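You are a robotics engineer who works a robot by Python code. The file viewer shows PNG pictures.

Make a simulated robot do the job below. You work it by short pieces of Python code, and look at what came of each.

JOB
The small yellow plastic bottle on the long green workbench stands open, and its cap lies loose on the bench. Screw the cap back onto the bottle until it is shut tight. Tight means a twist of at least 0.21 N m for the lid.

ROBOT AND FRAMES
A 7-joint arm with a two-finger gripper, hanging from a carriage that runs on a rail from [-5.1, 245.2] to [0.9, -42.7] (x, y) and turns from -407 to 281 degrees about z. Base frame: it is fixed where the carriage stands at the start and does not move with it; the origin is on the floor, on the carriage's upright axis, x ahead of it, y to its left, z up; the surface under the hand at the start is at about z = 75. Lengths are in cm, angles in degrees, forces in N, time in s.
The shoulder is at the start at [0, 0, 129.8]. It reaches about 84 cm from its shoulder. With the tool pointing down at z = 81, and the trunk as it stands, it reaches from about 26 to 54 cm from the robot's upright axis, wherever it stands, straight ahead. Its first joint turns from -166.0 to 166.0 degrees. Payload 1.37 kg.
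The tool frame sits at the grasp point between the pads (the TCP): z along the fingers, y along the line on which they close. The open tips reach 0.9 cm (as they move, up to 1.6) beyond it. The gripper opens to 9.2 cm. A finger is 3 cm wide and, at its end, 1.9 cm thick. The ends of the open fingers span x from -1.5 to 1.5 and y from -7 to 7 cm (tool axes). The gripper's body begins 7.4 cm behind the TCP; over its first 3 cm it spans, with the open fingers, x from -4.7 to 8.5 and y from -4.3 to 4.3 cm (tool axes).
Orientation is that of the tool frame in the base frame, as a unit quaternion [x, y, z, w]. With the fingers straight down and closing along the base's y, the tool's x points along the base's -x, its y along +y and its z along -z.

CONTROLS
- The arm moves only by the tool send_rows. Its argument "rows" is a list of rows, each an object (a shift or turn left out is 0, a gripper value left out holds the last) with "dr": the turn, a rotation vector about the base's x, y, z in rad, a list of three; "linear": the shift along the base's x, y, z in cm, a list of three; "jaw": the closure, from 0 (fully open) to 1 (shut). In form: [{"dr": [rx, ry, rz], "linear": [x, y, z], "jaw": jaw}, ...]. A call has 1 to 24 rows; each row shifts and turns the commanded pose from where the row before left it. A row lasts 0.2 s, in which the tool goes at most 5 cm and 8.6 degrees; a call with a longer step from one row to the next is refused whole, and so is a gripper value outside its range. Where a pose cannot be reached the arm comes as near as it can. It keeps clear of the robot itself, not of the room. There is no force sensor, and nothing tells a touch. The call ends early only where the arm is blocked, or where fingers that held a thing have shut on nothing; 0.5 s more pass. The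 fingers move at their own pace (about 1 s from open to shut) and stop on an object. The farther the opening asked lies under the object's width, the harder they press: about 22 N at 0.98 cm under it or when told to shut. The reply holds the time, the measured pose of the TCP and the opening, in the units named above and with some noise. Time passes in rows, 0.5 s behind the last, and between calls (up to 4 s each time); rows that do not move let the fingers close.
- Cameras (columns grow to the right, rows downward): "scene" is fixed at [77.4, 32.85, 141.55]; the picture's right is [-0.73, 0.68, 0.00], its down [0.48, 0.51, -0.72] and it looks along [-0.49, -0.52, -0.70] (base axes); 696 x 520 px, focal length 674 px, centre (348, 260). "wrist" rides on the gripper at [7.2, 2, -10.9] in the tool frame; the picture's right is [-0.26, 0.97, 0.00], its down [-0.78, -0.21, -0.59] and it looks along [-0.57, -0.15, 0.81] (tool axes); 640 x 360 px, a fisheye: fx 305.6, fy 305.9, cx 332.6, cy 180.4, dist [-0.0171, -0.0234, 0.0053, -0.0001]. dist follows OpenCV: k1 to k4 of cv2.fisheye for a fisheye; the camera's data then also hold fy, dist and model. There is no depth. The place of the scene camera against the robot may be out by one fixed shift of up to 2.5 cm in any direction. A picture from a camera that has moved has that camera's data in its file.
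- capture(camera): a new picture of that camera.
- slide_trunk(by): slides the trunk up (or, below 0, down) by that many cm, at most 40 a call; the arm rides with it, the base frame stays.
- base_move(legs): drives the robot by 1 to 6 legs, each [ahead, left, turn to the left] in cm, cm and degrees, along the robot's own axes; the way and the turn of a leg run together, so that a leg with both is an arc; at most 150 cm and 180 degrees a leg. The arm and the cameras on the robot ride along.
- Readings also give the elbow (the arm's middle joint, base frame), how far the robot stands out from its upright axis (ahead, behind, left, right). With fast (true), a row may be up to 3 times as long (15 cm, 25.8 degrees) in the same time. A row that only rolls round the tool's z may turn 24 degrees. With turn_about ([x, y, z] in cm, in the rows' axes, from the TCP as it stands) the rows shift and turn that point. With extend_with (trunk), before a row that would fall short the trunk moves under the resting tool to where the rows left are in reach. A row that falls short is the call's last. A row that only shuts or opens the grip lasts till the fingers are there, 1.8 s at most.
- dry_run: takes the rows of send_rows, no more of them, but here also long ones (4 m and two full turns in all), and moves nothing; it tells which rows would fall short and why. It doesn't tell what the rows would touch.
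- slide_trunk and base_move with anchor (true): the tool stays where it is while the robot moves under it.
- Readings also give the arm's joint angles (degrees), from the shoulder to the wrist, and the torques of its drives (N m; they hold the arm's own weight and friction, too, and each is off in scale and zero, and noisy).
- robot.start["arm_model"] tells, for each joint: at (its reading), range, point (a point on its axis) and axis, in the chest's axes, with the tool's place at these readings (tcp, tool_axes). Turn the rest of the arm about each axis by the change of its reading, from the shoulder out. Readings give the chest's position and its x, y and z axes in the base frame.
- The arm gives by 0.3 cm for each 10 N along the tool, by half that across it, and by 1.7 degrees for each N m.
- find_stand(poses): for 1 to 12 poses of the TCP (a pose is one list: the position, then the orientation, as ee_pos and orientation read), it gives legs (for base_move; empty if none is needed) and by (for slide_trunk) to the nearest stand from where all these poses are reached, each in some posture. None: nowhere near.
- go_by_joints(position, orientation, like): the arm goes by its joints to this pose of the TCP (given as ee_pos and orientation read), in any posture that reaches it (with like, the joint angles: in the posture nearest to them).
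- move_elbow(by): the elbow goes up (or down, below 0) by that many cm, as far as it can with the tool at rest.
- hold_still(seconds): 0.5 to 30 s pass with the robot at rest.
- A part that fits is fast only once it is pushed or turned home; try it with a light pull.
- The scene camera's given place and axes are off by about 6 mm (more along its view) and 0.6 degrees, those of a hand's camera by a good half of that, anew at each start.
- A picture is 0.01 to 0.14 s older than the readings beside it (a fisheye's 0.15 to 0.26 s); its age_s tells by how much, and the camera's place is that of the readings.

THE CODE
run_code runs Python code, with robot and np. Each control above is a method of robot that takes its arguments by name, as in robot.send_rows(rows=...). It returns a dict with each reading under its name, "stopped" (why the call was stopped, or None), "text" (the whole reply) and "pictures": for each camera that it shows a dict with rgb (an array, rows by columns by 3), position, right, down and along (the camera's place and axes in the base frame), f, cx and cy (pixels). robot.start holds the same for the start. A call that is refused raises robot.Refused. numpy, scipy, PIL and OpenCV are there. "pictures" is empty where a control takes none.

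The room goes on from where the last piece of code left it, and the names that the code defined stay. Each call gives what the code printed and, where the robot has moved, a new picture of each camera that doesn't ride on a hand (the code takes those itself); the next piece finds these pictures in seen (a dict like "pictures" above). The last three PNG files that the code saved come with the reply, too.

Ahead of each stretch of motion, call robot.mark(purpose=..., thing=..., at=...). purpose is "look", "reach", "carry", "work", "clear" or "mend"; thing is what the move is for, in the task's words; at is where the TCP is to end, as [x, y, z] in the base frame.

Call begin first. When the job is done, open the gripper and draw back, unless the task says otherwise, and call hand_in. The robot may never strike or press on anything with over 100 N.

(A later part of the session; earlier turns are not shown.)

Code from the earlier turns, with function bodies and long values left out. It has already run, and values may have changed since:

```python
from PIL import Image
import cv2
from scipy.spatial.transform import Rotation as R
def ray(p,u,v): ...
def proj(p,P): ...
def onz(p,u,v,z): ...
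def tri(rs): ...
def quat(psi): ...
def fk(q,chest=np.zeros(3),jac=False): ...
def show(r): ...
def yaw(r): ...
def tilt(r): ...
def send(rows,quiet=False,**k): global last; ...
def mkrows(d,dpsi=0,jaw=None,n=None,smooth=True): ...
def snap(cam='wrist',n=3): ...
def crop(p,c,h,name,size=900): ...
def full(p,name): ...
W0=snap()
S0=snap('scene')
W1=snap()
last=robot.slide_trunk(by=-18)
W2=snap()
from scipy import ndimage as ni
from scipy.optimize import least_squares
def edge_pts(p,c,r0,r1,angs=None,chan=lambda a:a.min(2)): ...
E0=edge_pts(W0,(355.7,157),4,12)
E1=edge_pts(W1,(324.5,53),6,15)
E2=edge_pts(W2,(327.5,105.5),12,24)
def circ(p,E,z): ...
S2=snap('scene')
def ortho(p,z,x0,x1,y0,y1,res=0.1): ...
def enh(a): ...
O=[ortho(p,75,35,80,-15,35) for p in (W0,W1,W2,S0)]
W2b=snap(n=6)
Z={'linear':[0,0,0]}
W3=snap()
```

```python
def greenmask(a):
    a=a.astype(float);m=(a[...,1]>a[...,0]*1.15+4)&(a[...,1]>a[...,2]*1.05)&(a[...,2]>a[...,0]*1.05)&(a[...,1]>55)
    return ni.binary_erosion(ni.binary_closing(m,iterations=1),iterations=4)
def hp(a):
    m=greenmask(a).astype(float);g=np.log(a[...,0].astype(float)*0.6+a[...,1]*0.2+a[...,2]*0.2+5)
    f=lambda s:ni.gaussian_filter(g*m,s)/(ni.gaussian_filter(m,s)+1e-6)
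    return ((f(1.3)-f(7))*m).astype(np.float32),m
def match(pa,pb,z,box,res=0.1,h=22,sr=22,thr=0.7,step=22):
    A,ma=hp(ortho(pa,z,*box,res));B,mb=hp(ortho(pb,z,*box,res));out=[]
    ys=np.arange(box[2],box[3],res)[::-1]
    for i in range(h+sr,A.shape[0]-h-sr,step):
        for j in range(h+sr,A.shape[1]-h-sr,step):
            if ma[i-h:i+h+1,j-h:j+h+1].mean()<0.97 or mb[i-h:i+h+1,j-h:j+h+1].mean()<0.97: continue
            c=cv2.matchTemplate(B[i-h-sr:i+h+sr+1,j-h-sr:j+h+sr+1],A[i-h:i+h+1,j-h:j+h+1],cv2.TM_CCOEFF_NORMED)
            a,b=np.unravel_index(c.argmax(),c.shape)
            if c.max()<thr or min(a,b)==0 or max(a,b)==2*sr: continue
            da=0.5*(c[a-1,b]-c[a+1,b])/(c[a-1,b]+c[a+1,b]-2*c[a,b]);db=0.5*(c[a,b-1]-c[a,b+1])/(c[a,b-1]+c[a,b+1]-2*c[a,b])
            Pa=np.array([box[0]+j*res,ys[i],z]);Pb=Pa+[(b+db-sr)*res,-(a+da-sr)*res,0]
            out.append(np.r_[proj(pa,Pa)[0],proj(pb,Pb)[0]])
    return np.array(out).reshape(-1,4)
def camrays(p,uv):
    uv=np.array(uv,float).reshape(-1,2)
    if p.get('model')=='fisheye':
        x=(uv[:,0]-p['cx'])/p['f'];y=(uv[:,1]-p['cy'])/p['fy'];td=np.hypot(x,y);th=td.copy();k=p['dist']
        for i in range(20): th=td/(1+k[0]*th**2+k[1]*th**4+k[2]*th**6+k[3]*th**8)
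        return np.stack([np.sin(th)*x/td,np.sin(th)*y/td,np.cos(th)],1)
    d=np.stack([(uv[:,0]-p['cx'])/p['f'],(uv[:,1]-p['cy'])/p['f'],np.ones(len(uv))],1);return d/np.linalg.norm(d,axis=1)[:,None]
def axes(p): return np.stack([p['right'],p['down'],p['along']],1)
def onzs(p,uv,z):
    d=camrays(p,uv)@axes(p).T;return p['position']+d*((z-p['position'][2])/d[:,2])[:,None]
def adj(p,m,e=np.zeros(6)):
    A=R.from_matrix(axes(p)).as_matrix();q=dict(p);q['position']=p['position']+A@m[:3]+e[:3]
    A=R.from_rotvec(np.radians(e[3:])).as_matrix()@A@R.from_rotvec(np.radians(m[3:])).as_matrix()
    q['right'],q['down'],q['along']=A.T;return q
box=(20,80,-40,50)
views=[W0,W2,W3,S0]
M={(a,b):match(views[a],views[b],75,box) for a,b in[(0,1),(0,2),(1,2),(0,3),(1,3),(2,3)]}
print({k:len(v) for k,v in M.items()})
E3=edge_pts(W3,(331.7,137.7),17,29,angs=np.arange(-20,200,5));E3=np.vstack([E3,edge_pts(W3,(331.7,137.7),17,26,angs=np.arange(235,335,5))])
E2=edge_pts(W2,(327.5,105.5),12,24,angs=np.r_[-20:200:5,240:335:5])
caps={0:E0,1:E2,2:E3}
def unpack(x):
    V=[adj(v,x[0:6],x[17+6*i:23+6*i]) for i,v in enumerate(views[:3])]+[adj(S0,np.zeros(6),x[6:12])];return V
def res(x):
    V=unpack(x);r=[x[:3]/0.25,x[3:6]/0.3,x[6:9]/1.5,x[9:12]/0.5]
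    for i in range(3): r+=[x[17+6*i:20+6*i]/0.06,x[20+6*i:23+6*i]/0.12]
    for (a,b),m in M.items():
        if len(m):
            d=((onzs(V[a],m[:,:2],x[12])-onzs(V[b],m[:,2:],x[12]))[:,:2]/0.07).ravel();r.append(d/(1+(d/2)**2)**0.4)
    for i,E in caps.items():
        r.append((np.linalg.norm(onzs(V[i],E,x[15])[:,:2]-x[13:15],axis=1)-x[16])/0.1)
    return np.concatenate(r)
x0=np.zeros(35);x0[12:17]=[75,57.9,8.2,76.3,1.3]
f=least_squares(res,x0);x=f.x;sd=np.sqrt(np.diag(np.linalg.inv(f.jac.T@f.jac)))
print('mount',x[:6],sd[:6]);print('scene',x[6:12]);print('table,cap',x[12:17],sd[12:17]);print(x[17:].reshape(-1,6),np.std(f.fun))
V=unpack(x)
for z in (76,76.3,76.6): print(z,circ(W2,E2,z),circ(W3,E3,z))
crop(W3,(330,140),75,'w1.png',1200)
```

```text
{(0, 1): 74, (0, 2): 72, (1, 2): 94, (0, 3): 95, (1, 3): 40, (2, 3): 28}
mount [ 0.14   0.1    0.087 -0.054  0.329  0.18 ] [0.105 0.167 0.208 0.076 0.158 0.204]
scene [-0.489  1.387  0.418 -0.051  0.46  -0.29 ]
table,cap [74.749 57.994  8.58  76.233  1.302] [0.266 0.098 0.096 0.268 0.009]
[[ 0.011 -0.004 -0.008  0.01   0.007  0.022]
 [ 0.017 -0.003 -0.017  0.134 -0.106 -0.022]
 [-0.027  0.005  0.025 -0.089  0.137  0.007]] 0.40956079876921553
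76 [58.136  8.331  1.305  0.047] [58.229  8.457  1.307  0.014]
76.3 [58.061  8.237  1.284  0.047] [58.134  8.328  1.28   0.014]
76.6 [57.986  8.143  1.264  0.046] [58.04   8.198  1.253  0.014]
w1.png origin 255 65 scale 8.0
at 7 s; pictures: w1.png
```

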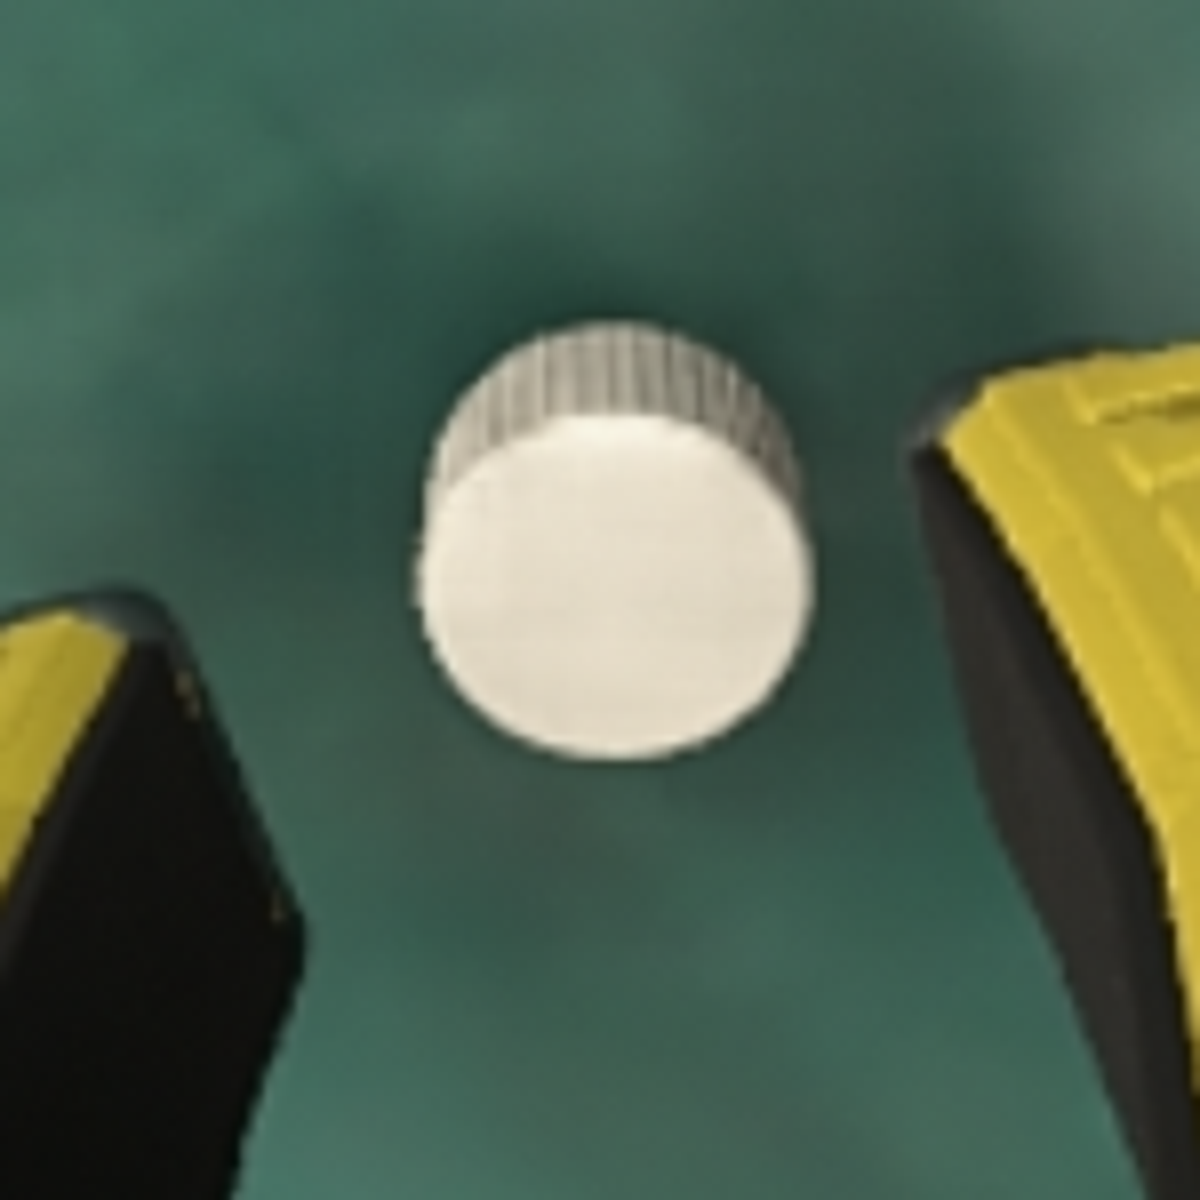

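```python
mount=x[:6].copy();sceneadj=x[6:12].copy()
def px(o,sc,pts): return np.array(o)+np.array(pts)/sc-0.5
c=px((255,65),8,[(168,635),(303,925),(912,455),(985,820)])
Rt=R.from_quat(last['orientation']).as_matrix()
tcp3=W3['position']-Rt@np.array([7.15,1.95,-11.0]);print(tcp3,last['ee_pos'])
for dz in (0,0.5,0.8,1.1,1.4):
    Q=(onzs(V[2],c,79.45-dz)-[57.95,8.25,79.45])@Rt
    print(dz,Q[:,:2].ravel(),'mid',Q.mean(0)[:2],'gap',Q[2:,1].mean()-Q[:2,1].mean())
S3=snap('scene');crop(S3,(303,480),60,'s0.png')
```

```text
[58.005  8.231 79.43 ] [57.95, 8.31, 79.38]
0 [ 1.71  -1.764 -0.232 -1.695  1.682  2.159 -0.55   2.106] mid [0.653 0.201] gap 3.8614637810740753
0.5 [ 1.47  -1.936 -0.56  -1.864  1.441  2.165 -0.893  2.109] mid [0.365 0.119] gap 4.03693989081568
0.8 [ 1.326 -2.039 -0.757 -1.965  1.296  2.169 -1.098  2.112] mid [0.192 0.069] gap 4.142225556660648
1.1 [ 1.182 -2.142 -0.954 -2.066  1.151  2.172 -1.304  2.114] mid [0.019 0.02 ] gap 4.247511222505613
1.4 [ 1.038 -2.245 -1.151 -2.167  1.007  2.176 -1.509  2.116] mid [-0.154 -0.03 ] gap 4.352796888350583
s0.png origin 243 420 scale 7.5
at 7 s; pictures: s0.png
```

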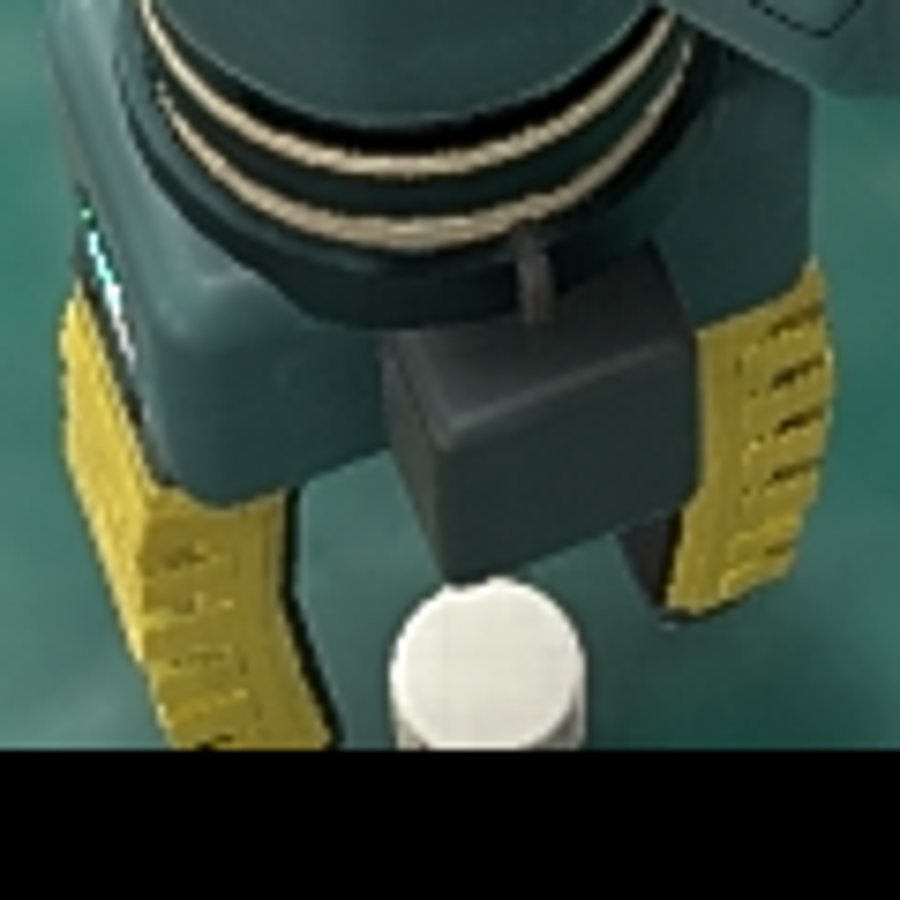

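```python
robot.mark(purpose='reach',thing='the cap',at=[58.0,8.58,76.6])
send(mkrows([0.04,0.33,-2.85],0,jaw=0.6,n=4)+[{'jaw':1.0},Z])
W4=snap();crop(W4,(335,165),75,'w1.png',1200)
S4=snap('scene');crop(S4,(303,480),60,'s0.png')
```

```text
t 9.0 pos [58.04, 8.56, 76.87] psi 69.64 tilt [ 0.131 -0.188] gap 1.56 stop None
   q [-14.5, 58.0, 17.7, 14.2, -0.3, -89.9, -55.3] tau [0.07, 15.85, 11.73, 10.37, -1.16, -0.03, 0.07] chest [-0.04, -0.03, 111.43]
w1.png origin 260 90 scale 8.0
s0.png origin 243 420 scale 7.5
at 9 s; pictures: scene, w1.png, s0.png
```

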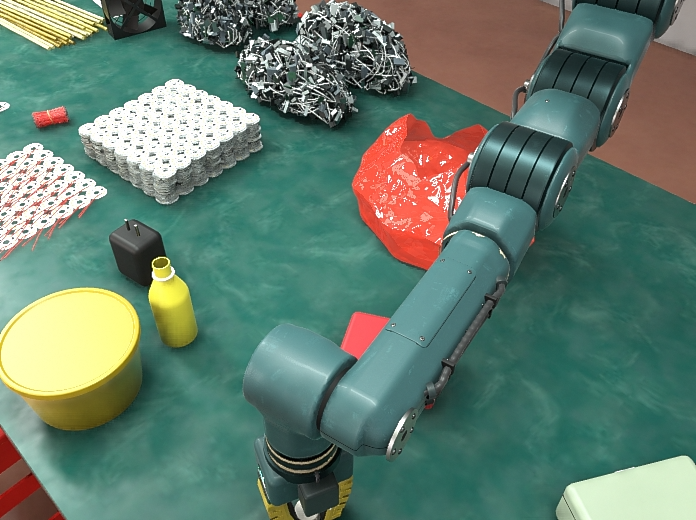

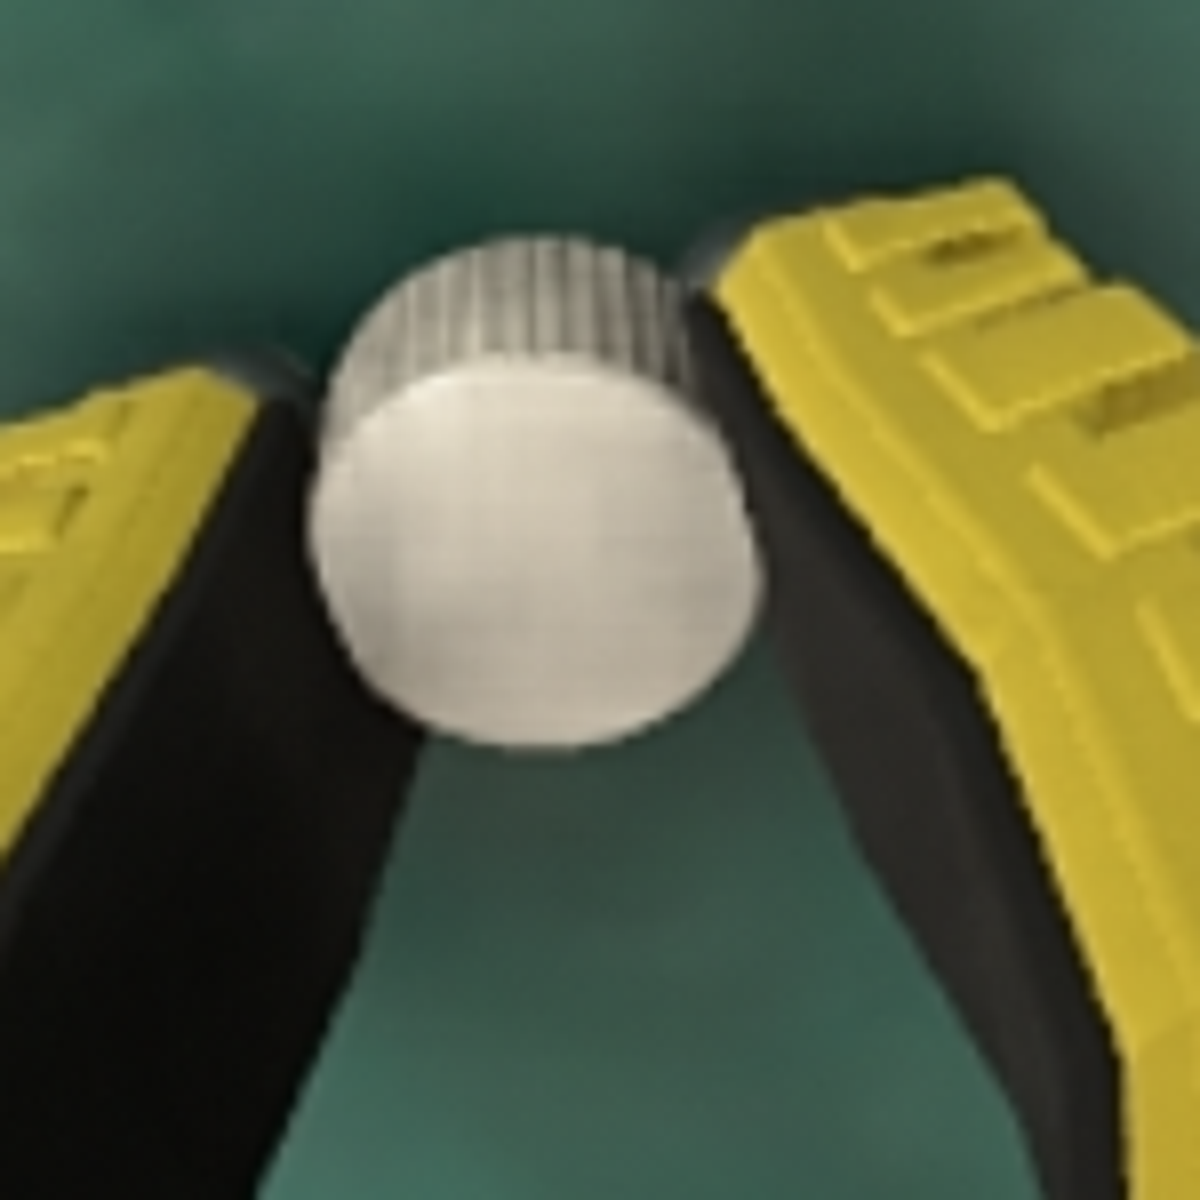

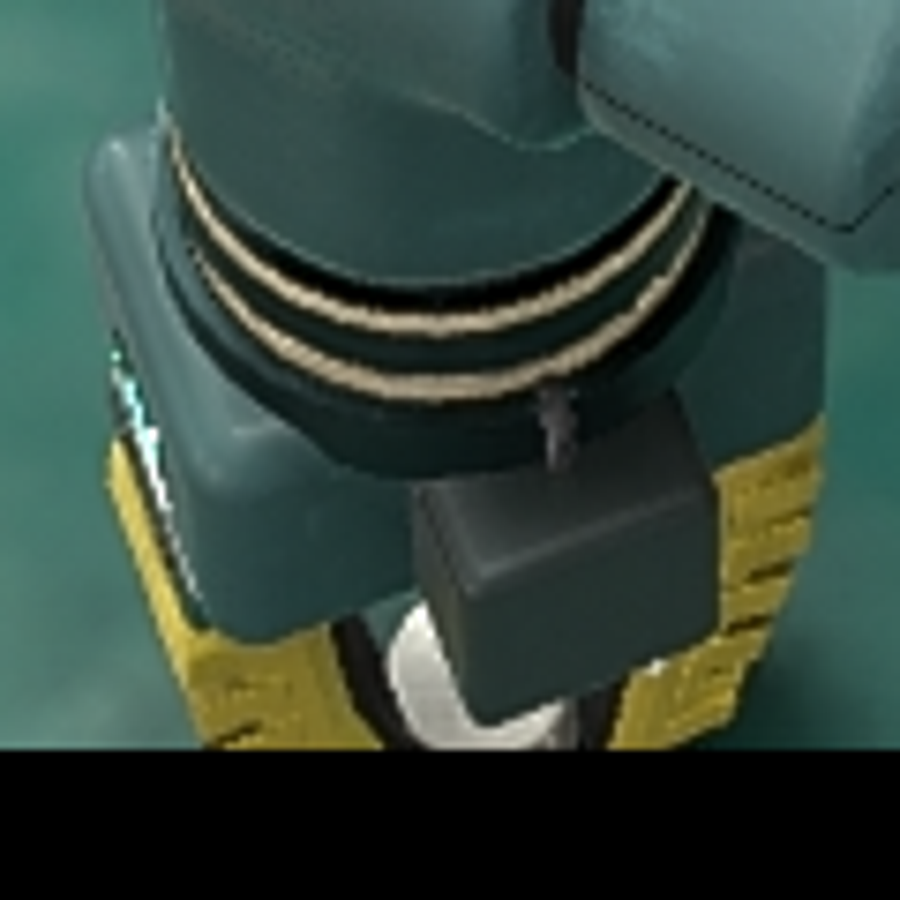

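```python
def trip(L): return tri([(p['position'],(camrays(p,uv)@axes(p).T)[0]) for p,uv in L])
print('mouth',trip([(V[0],px((130,150),10,(222,772))),(V[3],px((100,210),6,(366,318)))]))
print('ring',trip([(V[0],px((130,150),10,(264,700))),(V[3],px((100,210),6,(381,378)))]))
print('base',onzs(V[3],px((100,210),6,(473,730)),74.75))
V4=adj(W4,mount)
c4=px((260,90),8,(535,552))
E4=edge_pts(W4,c4,20,32,angs=np.r_[20:195:5]);E4=np.vstack([E4,edge_pts(W4,c4,20,28,angs=np.r_[230:310:5])])
for z in (76.1,76.25,76.4,76.6,76.8): print(z,circ(V4,E4,z))
print(W4['position'])
print('tub lid',onzs(V[3],[(70,338),(141,335)],84),'charger',onzs(V[3],[(133,236)],82))
```

```text
mouth (array([ 54.242, -21.093,  87.496]), [np.float64(0.03026109007206725), np.float64(0.030261090072057566)])
ring (array([ 54.271, -21.063,  85.917]), [np.float64(0.017873593499158052), np.float64(0.017873593499147047)])
base [[ 54.097 -21.521  74.75 ]]
76.1 [58.005  8.607  1.297  0.021]
76.25 [57.948  8.532  1.28   0.021]
76.4 [57.891  8.457  1.263  0.021]
76.6 [57.816  8.357  1.241  0.02 ]
76.8 [57.74   8.257  1.219  0.02 ]
[53.63  2.6  87.77]
tub lid [[ 66.504 -21.15   84.   ]
 [ 60.563 -16.195  84.   ]] charger [[ 51.89  -33.566  82.   ]]
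at 9 s; pictures: none, as the robot has not moved
```

```python
def bez(Ps,n):
    from math import comb
    t=np.linspace(0,1,400)[:,None];k=len(Ps)-1
    C=sum(comb(k,i)*t**i*(1-t)**(k-i)*np.array(P,float) for i,P in enumerate(Ps))
    L=np.r_[0,np.cumsum(np.linalg.norm(np.diff(C,axis=0),axis=1))];t=np.linspace(0,1,n+1);u=(0.25*t+0.75*(3*t**2-2*t**3))*L[-1]
    return np.stack([np.interp(u,L,C[:,i]) for i in range(3)],1)
cmd=np.array([58.01,8.57,76.6])
tgt=np.array([54.24,-21.1,96.0])
C=bez([cmd,cmd+[-1,0,16],[55,-6,97],tgt],17)
rows=[{'linear':[float(a) for a in d]} for d in np.diff(C,axis=0)]+[Z,Z]
dr=robot.dry_run(rows=rows)['text'];print(dr)
if 'every row' in dr:
    robot.mark(purpose='carry',thing='the cap',at=[54.24,-21.1,88.8])
    send(rows);cmd=tgt.copy()
    W5=snap();full(W5,'w1.png');crop(W5,(335,140),75,'w2.png',1200)
    S5=snap('scene');crop(S5,(158,245),60,'s0.png')
```

```text
every row is in reach
t 12.9 pos [54.25, -21.28, 96.11] psi 69.80 tilt [ 0.131 -0.188] gap 1.45 stop None
   q [15.4, 67.9, 29.1, 14.5, -0.2, -111.5, -85.3] tau [0.05, 16.45, 12.22, 11.01, -1.32, -0.35, 0.15] chest [-0.04, -0.03, 111.43]
w2.png origin 260 65 scale 8.0
s0.png origin 98 185 scale 7.5
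at 13 s; pictures: scene, w1.png, w2.png, s0.png
```

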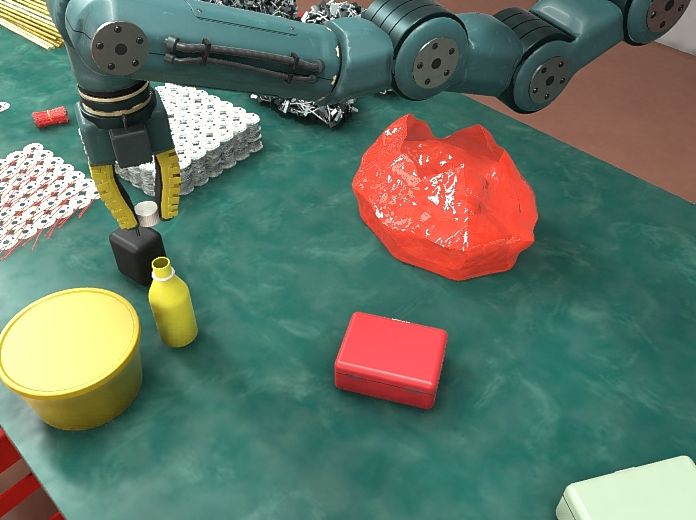

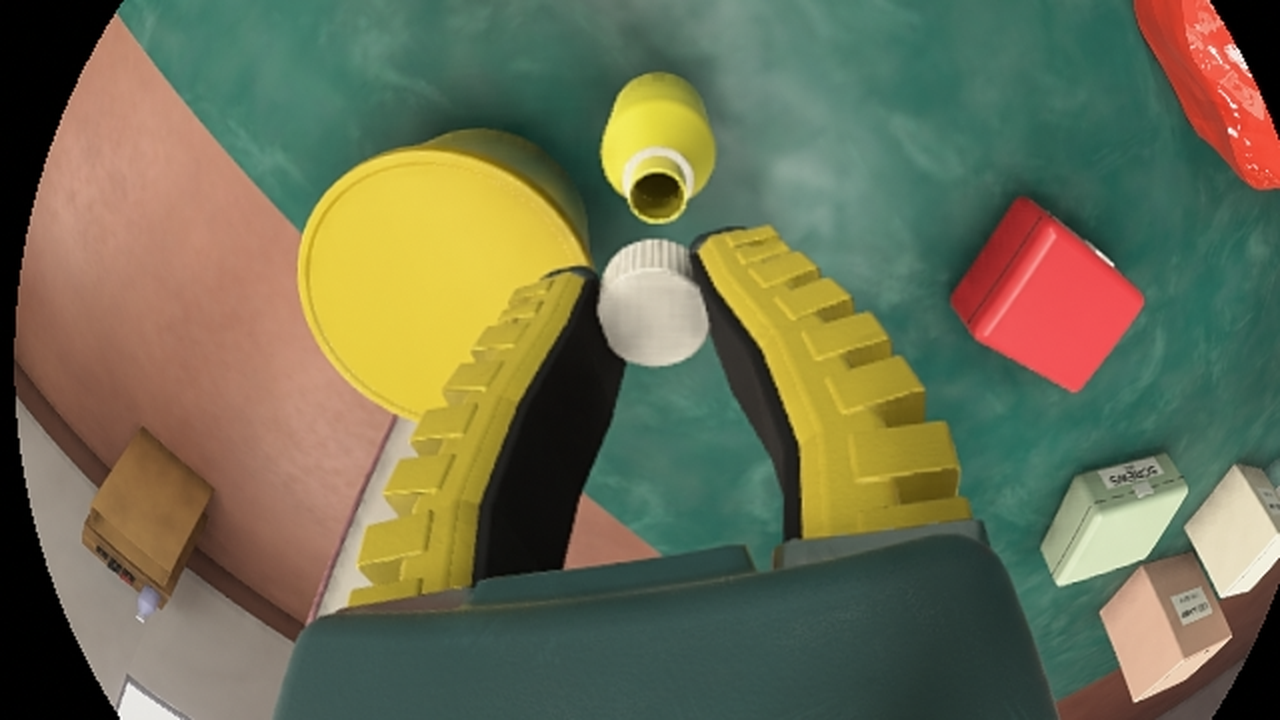

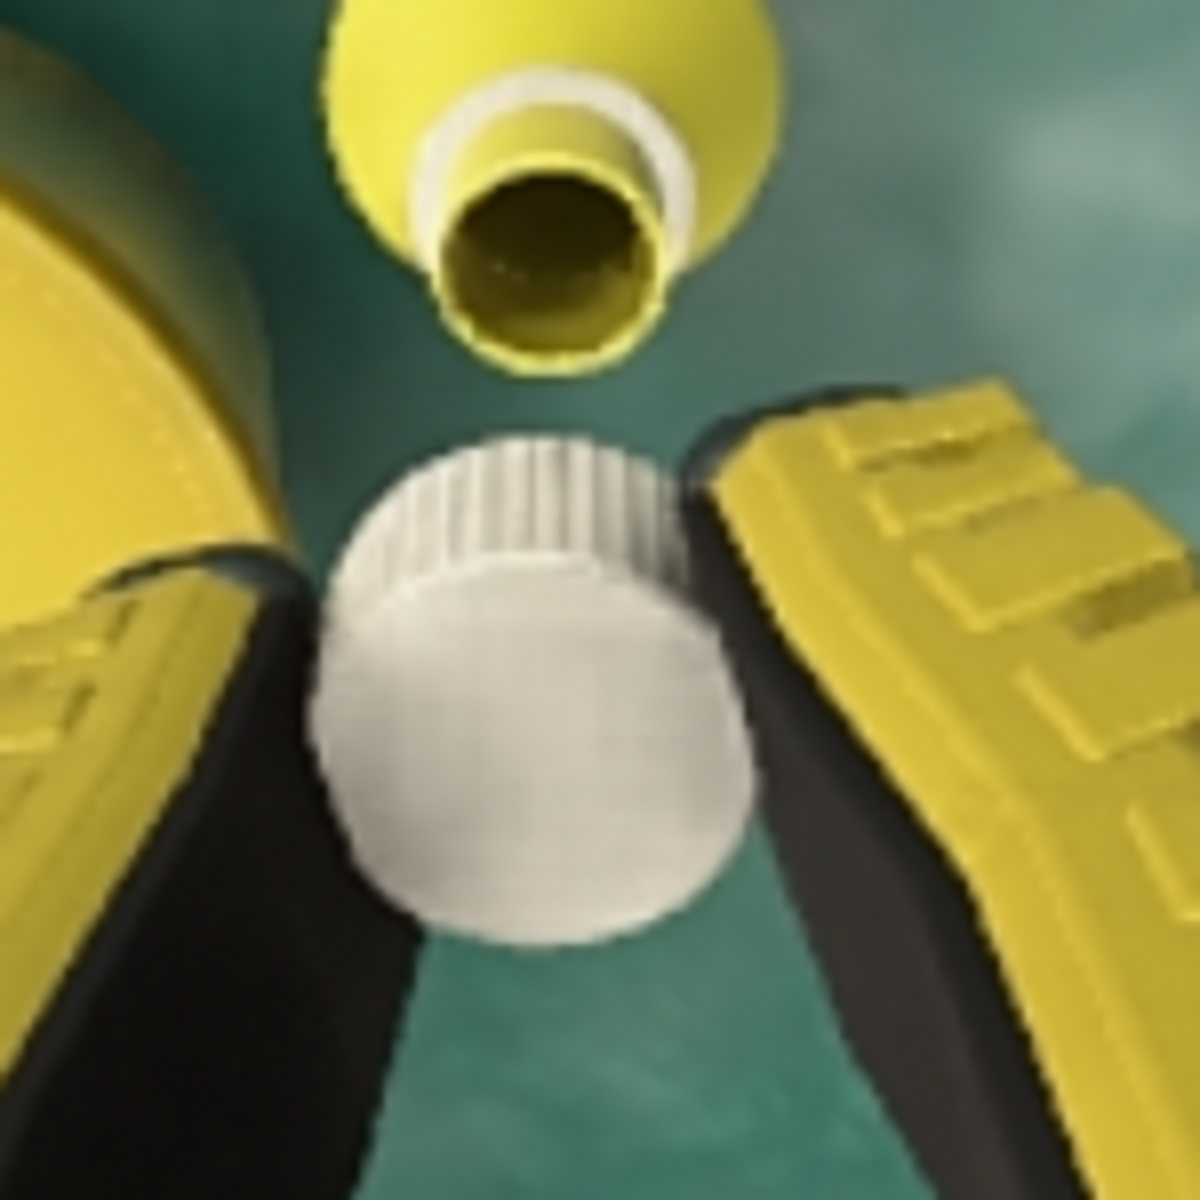

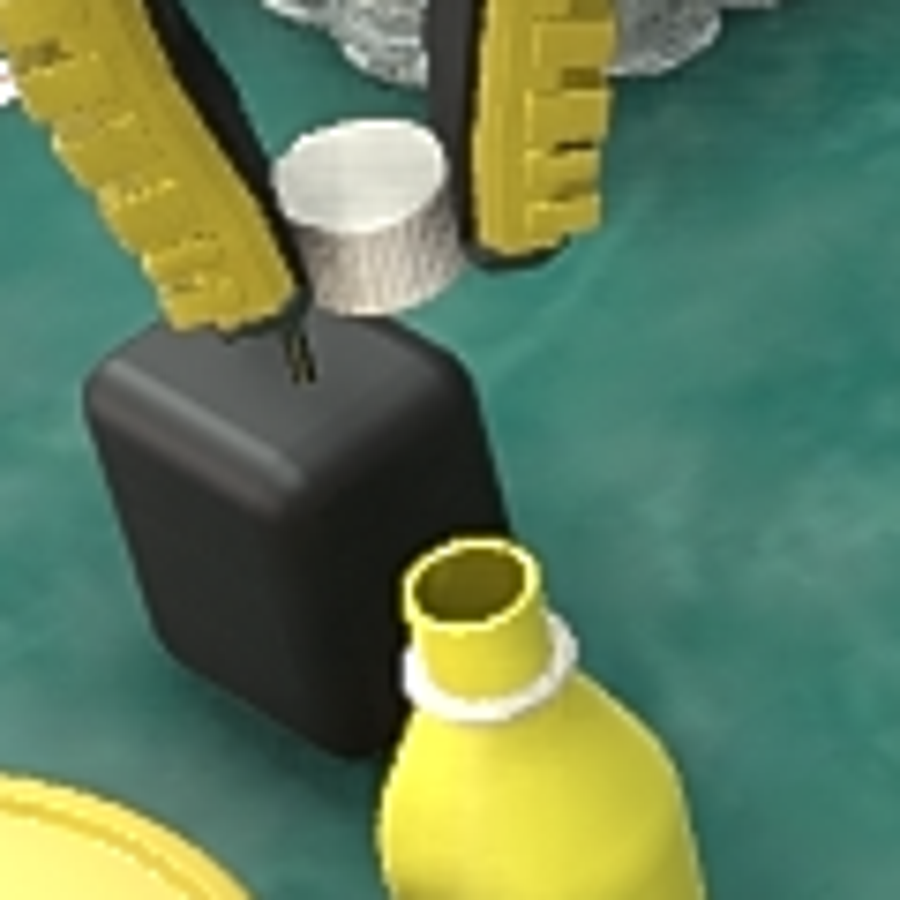

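```python
Em5=edge_pts(W5,px((260,65),8,(550,266)),8,16,chan=lambda a:-a[...,1])
V5=adj(W5,mount)
for z in (87,87.5,88): print(z,circ(V5,Em5,z))
robot.mark(purpose='carry',thing='the cap',at=[54.24,-21.1,88.8])
rows=mkrows([0,0,-1.8],82,n=13)+[Z,Z]
dr=robot.dry_run(rows=rows)['text'];print(dr)
if 'every row' in dr:
    send(rows);cmd+=[0,0,-1.8]
    W6=snap();full(W6,'w1.png');crop(W6,(335,140),75,'w2.png',1200)
    S6=snap('scene');crop(S6,(158,245),60,'s0.png')
```

```text
87 [ 54.259 -21.106   0.879   0.023]
87.5 [ 54.147 -21.255   0.857   0.022]
88 [ 54.035 -21.404   0.835   0.022]
every row is in reach
t 16.4 pos [54.25, -21.17, 94.2] psi 151.87 tilt [ 0.222 -0.056] gap 1.41 stop None
   q [15.4, 64.0, 30.3, 15.8, -0.1, -110.0, -167.2] tau [0.23, 16.97, 11.83, 10.71, -1.26, -0.36, 0.2] chest [0.14, 0.06, 111.77]
w2.png origin 260 65 scale 8.0
s0.png origin 98 185 scale 7.5
at 16 s; pictures: scene, w1.png, w2.png, s0.png
```

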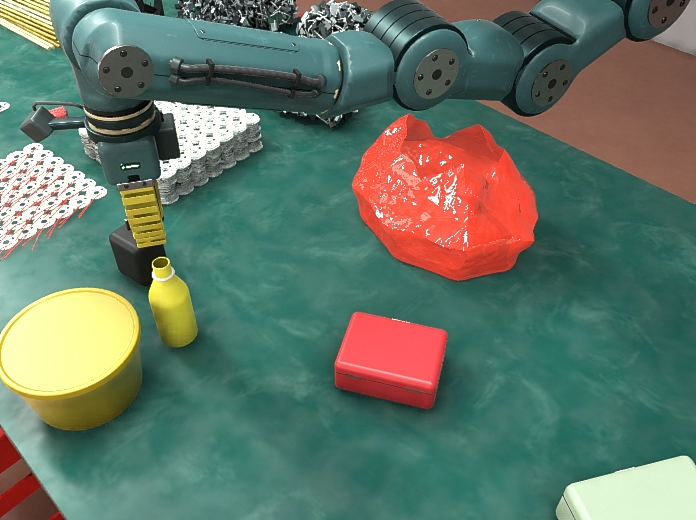

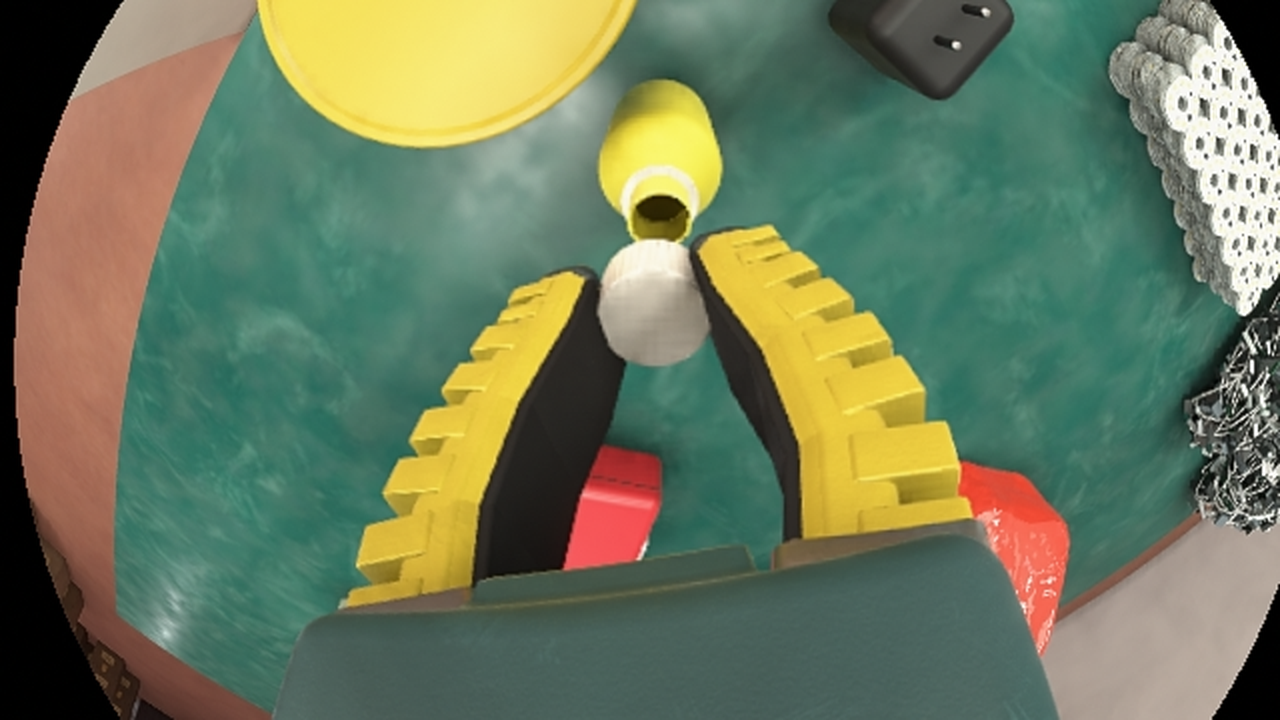

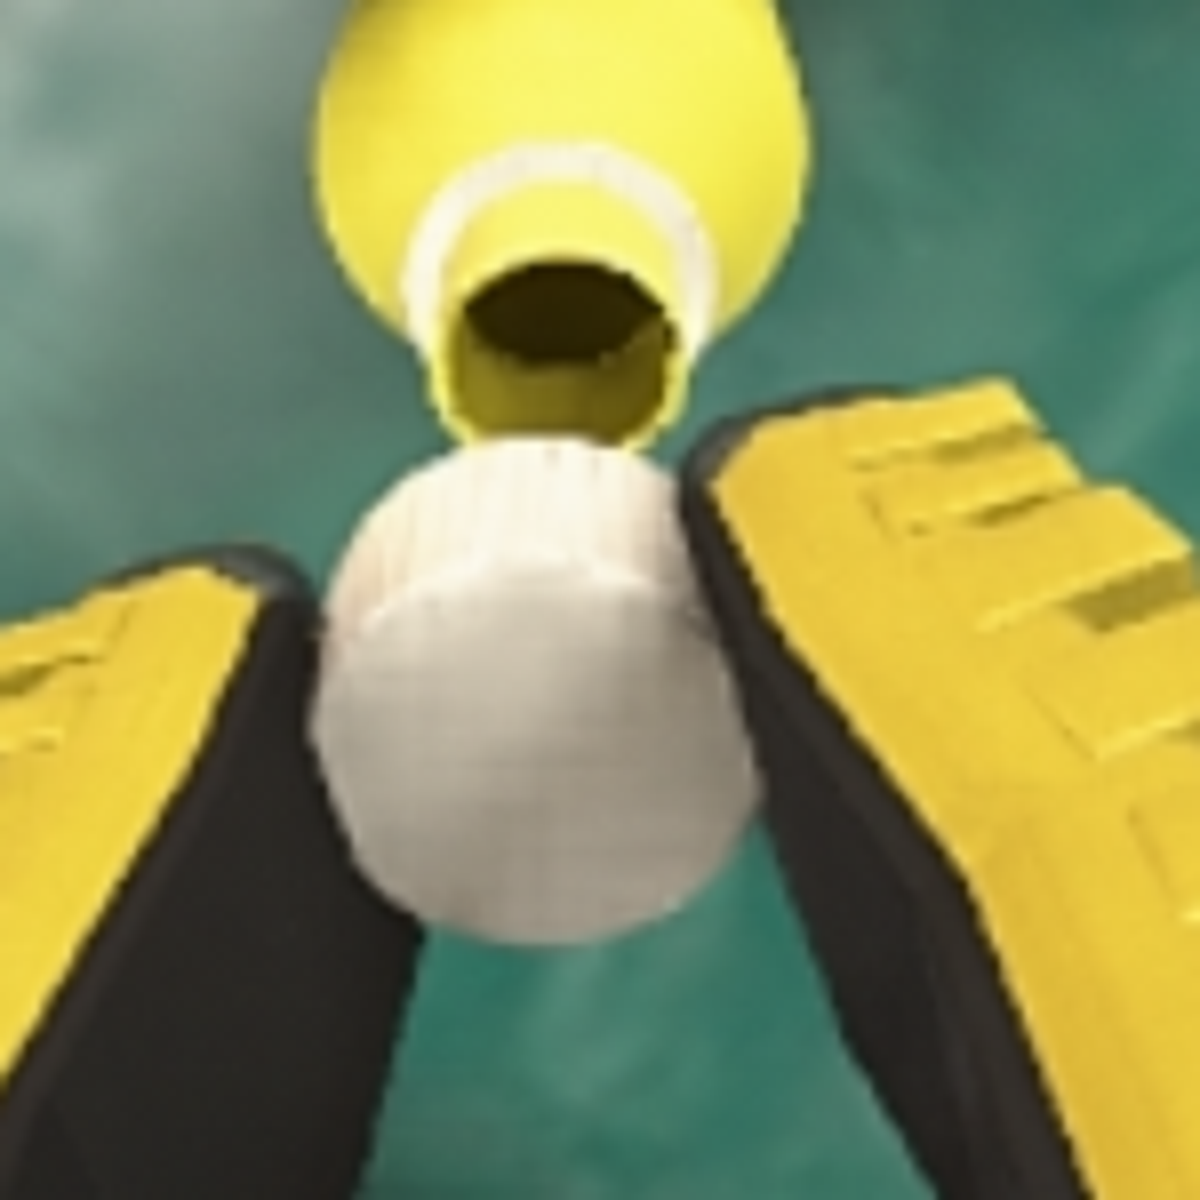

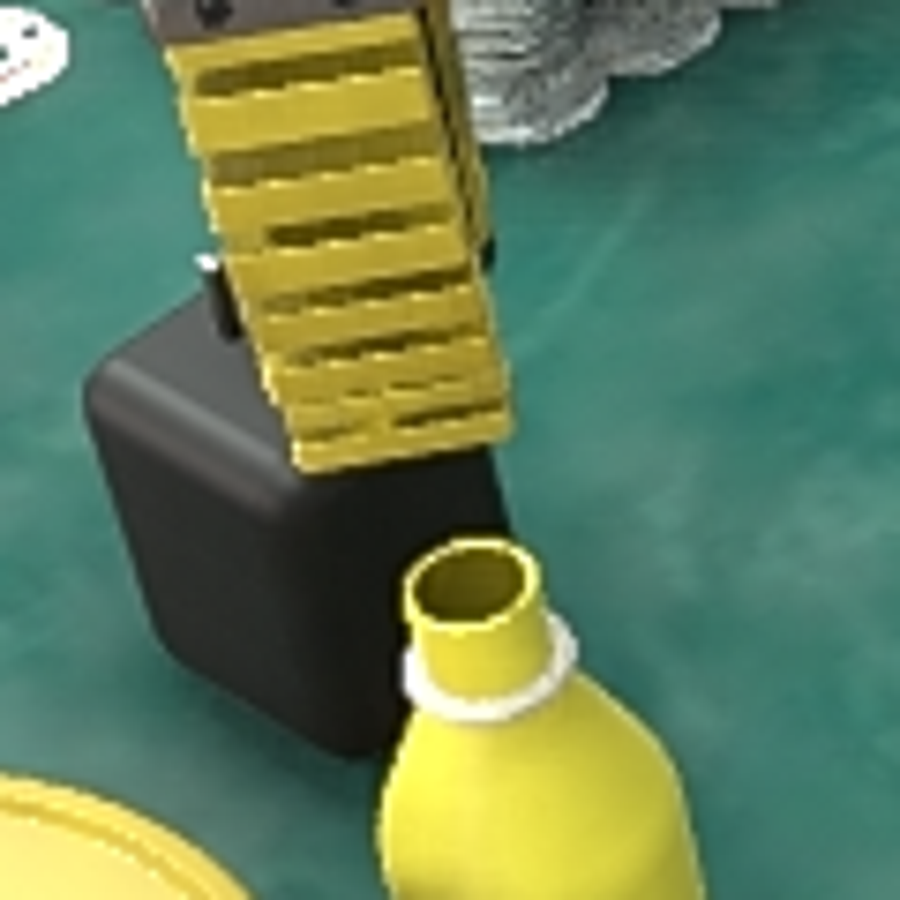

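```python
Em6=edge_pts(W6,px((260,65),8,(560,360)),9,17.5,angs=np.r_[145:400:6],chan=lambda a:-a[...,1])
EmS=edge_pts(S6,px((98,185),7.5,(472,586)),3,9.5,angs=np.r_[0:360:12],chan=lambda a:-a[...,1])
Em0=edge_pts(W0,px((130,150),10,(222,772)),1.5,6,angs=np.r_[0:360:20],chan=lambda a:-a[...,1])
views=[W0,W2,W3,W4,W5,W6,S0];NV=6
box=(15,80,-55,45)
M={(a,b):match(adj(views[a],mount),adj(views[b],mount) if b<6 else adj(S0,np.zeros(6),sceneadj),74.75,box,sr=10,step=26) for a in range(7) for b in range(a+1,7)}
print({k:len(v) for k,v in M.items()})
caps={0:E0,1:E2,2:E3};mouths={0:Em0,4:Em5,5:Em6,6:EmS}
c5=px((260,65),8,(535,750))
E5=np.vstack([edge_pts(W5,c5,20,32,angs=np.r_[20:195:5])])
capS=px((98,185),7.5,(360,175))
def unpack(x):
    return [adj(v,x[0:6],x[24+6*i:30+6*i]) for i,v in enumerate(views[:NV])]+[adj(S0,np.zeros(6),x[6:12])]
def res(x):
    V=unpack(x);r=[x[:3]/0.25,x[3:6]/0.3,x[6:9]/1.5,x[9:12]/0.5]
    for i in range(NV): r+=[x[24+6*i:27+6*i]/0.06,x[27+6*i:30+6*i]/0.12]
    for (a,b),m in M.items():
        if len(m):
            d=((onzs(V[a],m[:,:2],x[12])-onzs(V[b],m[:,2:],x[12]))[:,:2]/0.07).ravel();r.append(d/(1+(d/2)**2)**0.4)
    for i,E in caps.items(): r.append((np.linalg.norm(onzs(V[i],E,x[15])[:,:2]-x[13:15],axis=1)-x[16])/0.1)
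    for i,E in mouths.items(): r.append((np.linalg.norm(onzs(V[i],E,x[19])[:,:2]-x[17:19],axis=1)-x[20])/(0.08 if i in(4,5) else 0.2))
    r.append((np.linalg.norm(onzs(V[4],E5,x[23])[:,:2]-x[21:23],axis=1)-x[16])/0.08)
    r.append((proj(V[6],x[21:24])[0]-capS)/0.5)
    return np.concatenate(r)
x0=np.zeros(24+6*NV);x0[12:24]=[75,57.9,8.2,76.3,1.3,54.2,-21.1,87.4,0.86,54.2,-21.1,95.4]
f=least_squares(res,x0);x=f.x;sd=np.sqrt(np.diag(np.linalg.inv(f.jac.T@f.jac)))
print('mount',x[:6],sd[:6]);print('scene',x[6:12]);print('table,cap',x[12:17],sd[12:17]);print('mouth',x[17:21],sd[17:21]);print('held cap top at W5',x[21:24],sd[21:24]);print(x[24:].reshape(-1,6),np.std(f.fun))
V=unpack(x);mount=x[:6].copy();sceneadj=x[6:12].copy();VS=V[6];mouth=x[17:20].copy();zt=x[12]
capcam=axes(V[4]).T@(x[21:24]-V[4]['position'])
print('cap top at W6',V[5]['position']+axes(V[5])@capcam,'at W4',V[3]['position']+axes(V[3])@capcam)
Eo=edge_pts(W5,px((260,65),8,(550,266)),12,18,angs=np.r_[30:150:6],chan=lambda a:a[...,0]);print('neck outer',np.linalg.norm(onzs(V[4],Eo,x[19])[:,:2]-x[17:19],axis=1).mean())
Er=edge_pts(W5,px((260,65),8,(555,200)),14,22,angs=np.r_[170:370:6]);
for z in (85.6,85.8,86): print('ring',z,circ(V[4],Er,z))
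```

```text
{(0, 1): 53, (0, 2): 53, (0, 3): 49, (0, 4): 44, (0, 5): 146, (0, 6): 131, (1, 2): 66, (1, 3): 51, (1, 4): 44, (1, 5): 40, (1, 6): 28, (2, 3): 59, (2, 4): 37, (2, 5): 30, (2, 6): 21, (3, 4): 32, (3, 5): 29, (3, 6): 15, (4, 5): 22, (4, 6): 90, (5, 6): 88}
mount [ 0.157  0.093  0.086 -0.059  0.281  0.241] [0.044 0.149 0.201 0.051 0.075 0.09 ]
scene [-0.466  1.28   0.461 -0.     0.46  -0.401]
table,cap [74.702 57.939  8.545 76.205  1.298] [0.251 0.045 0.043 0.253 0.008]
mouth [ 54.179 -21.152  87.499   0.863] [0.052 0.05  0.25  0.008]
held cap top at W5 [ 54.076 -21.253  95.569] [0.058 0.058 0.252]
[[ 0.03  -0.005  0.031  0.002  0.128  0.005]
 [-0.02  -0.04  -0.048  0.145 -0.077 -0.04 ]
 [-0.069 -0.024 -0.009 -0.089  0.16  -0.031]
 [ 0.04   0.004 -0.014 -0.016  0.034 -0.058]
 [ 0.014  0.048  0.074  0.115 -0.006  0.029]
 [ 0.005  0.015 -0.036  0.115 -0.01   0.09 ]] 0.37679584661042215
cap top at W6 [ 54.392 -21.247  93.596] at W4 [57.927  8.481 76.288]
neck outer 1.0406414224063334
ring 85.6 [ 54.225 -21.057   1.314   0.013]
ring 85.8 [ 54.184 -21.112   1.301   0.013]
ring 86 [ 54.142 -21.168   1.289   0.012]
at 16 s; pictures: none, as the robot has not moved
```

```python
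robot.mark(purpose='carry',thing='the cap',at=[54.04,-21.0,88.7])
d=np.array([-0.2,0.1,-4.2]);send(mkrows(d,0,n=5)+[Z,Z]);cmd+=d
def ringfit(W,angs=np.r_[205:340:5],z=85.8):
    Vv=adj(W,mount);c=proj(Vv,[mouth[0],mouth[1],z])[0];rr=np.linalg.norm(proj(Vv,np.array([mouth[0],mouth[1],z])+1.3*Vv['right'])[0]-c)
    E=edge_pts(W,c,rr-5,rr+4,angs=angs);Q=onzs(Vv,E,z)[:,:2]
    f=least_squares(lambda a:np.hypot(*(Q-a).T)-1.301,mouth[:2],loss='soft_l1',f_scale=0.03)
    print('ring',f.x,np.std(f.fun),'cap top (nominal in hand)',Vv['position']+axes(Vv)@capcam)
W7=snap();crop(W7,(335,140),75,'w2.png',1200);ringfit(W7)
S7=snap('scene');crop(S7,(163,275),60,'s0.png')
```

```text
t 17.9 pos [54.03, -21.04, 89.97] psi 151.87 tilt [ 0.222 -0.056] gap 1.41 stop None
   q [15.3, 57.6, 32.0, 17.7, 0.0, -107.2, -167.1] tau [0.32, 16.26, 12.71, 11.16, -1.24, -0.37, 0.12] chest [0.12, 0.06, 111.77]
w2.png origin 260 65 scale 8.0
ring [ 54.25  -21.235] 0.012412405407461562 cap top (nominal in hand) [ 54.29  -21.183  89.488]
s0.png origin 103 215 scale 7.5
at 18 s; pictures: scene, w2.png, s0.png
```

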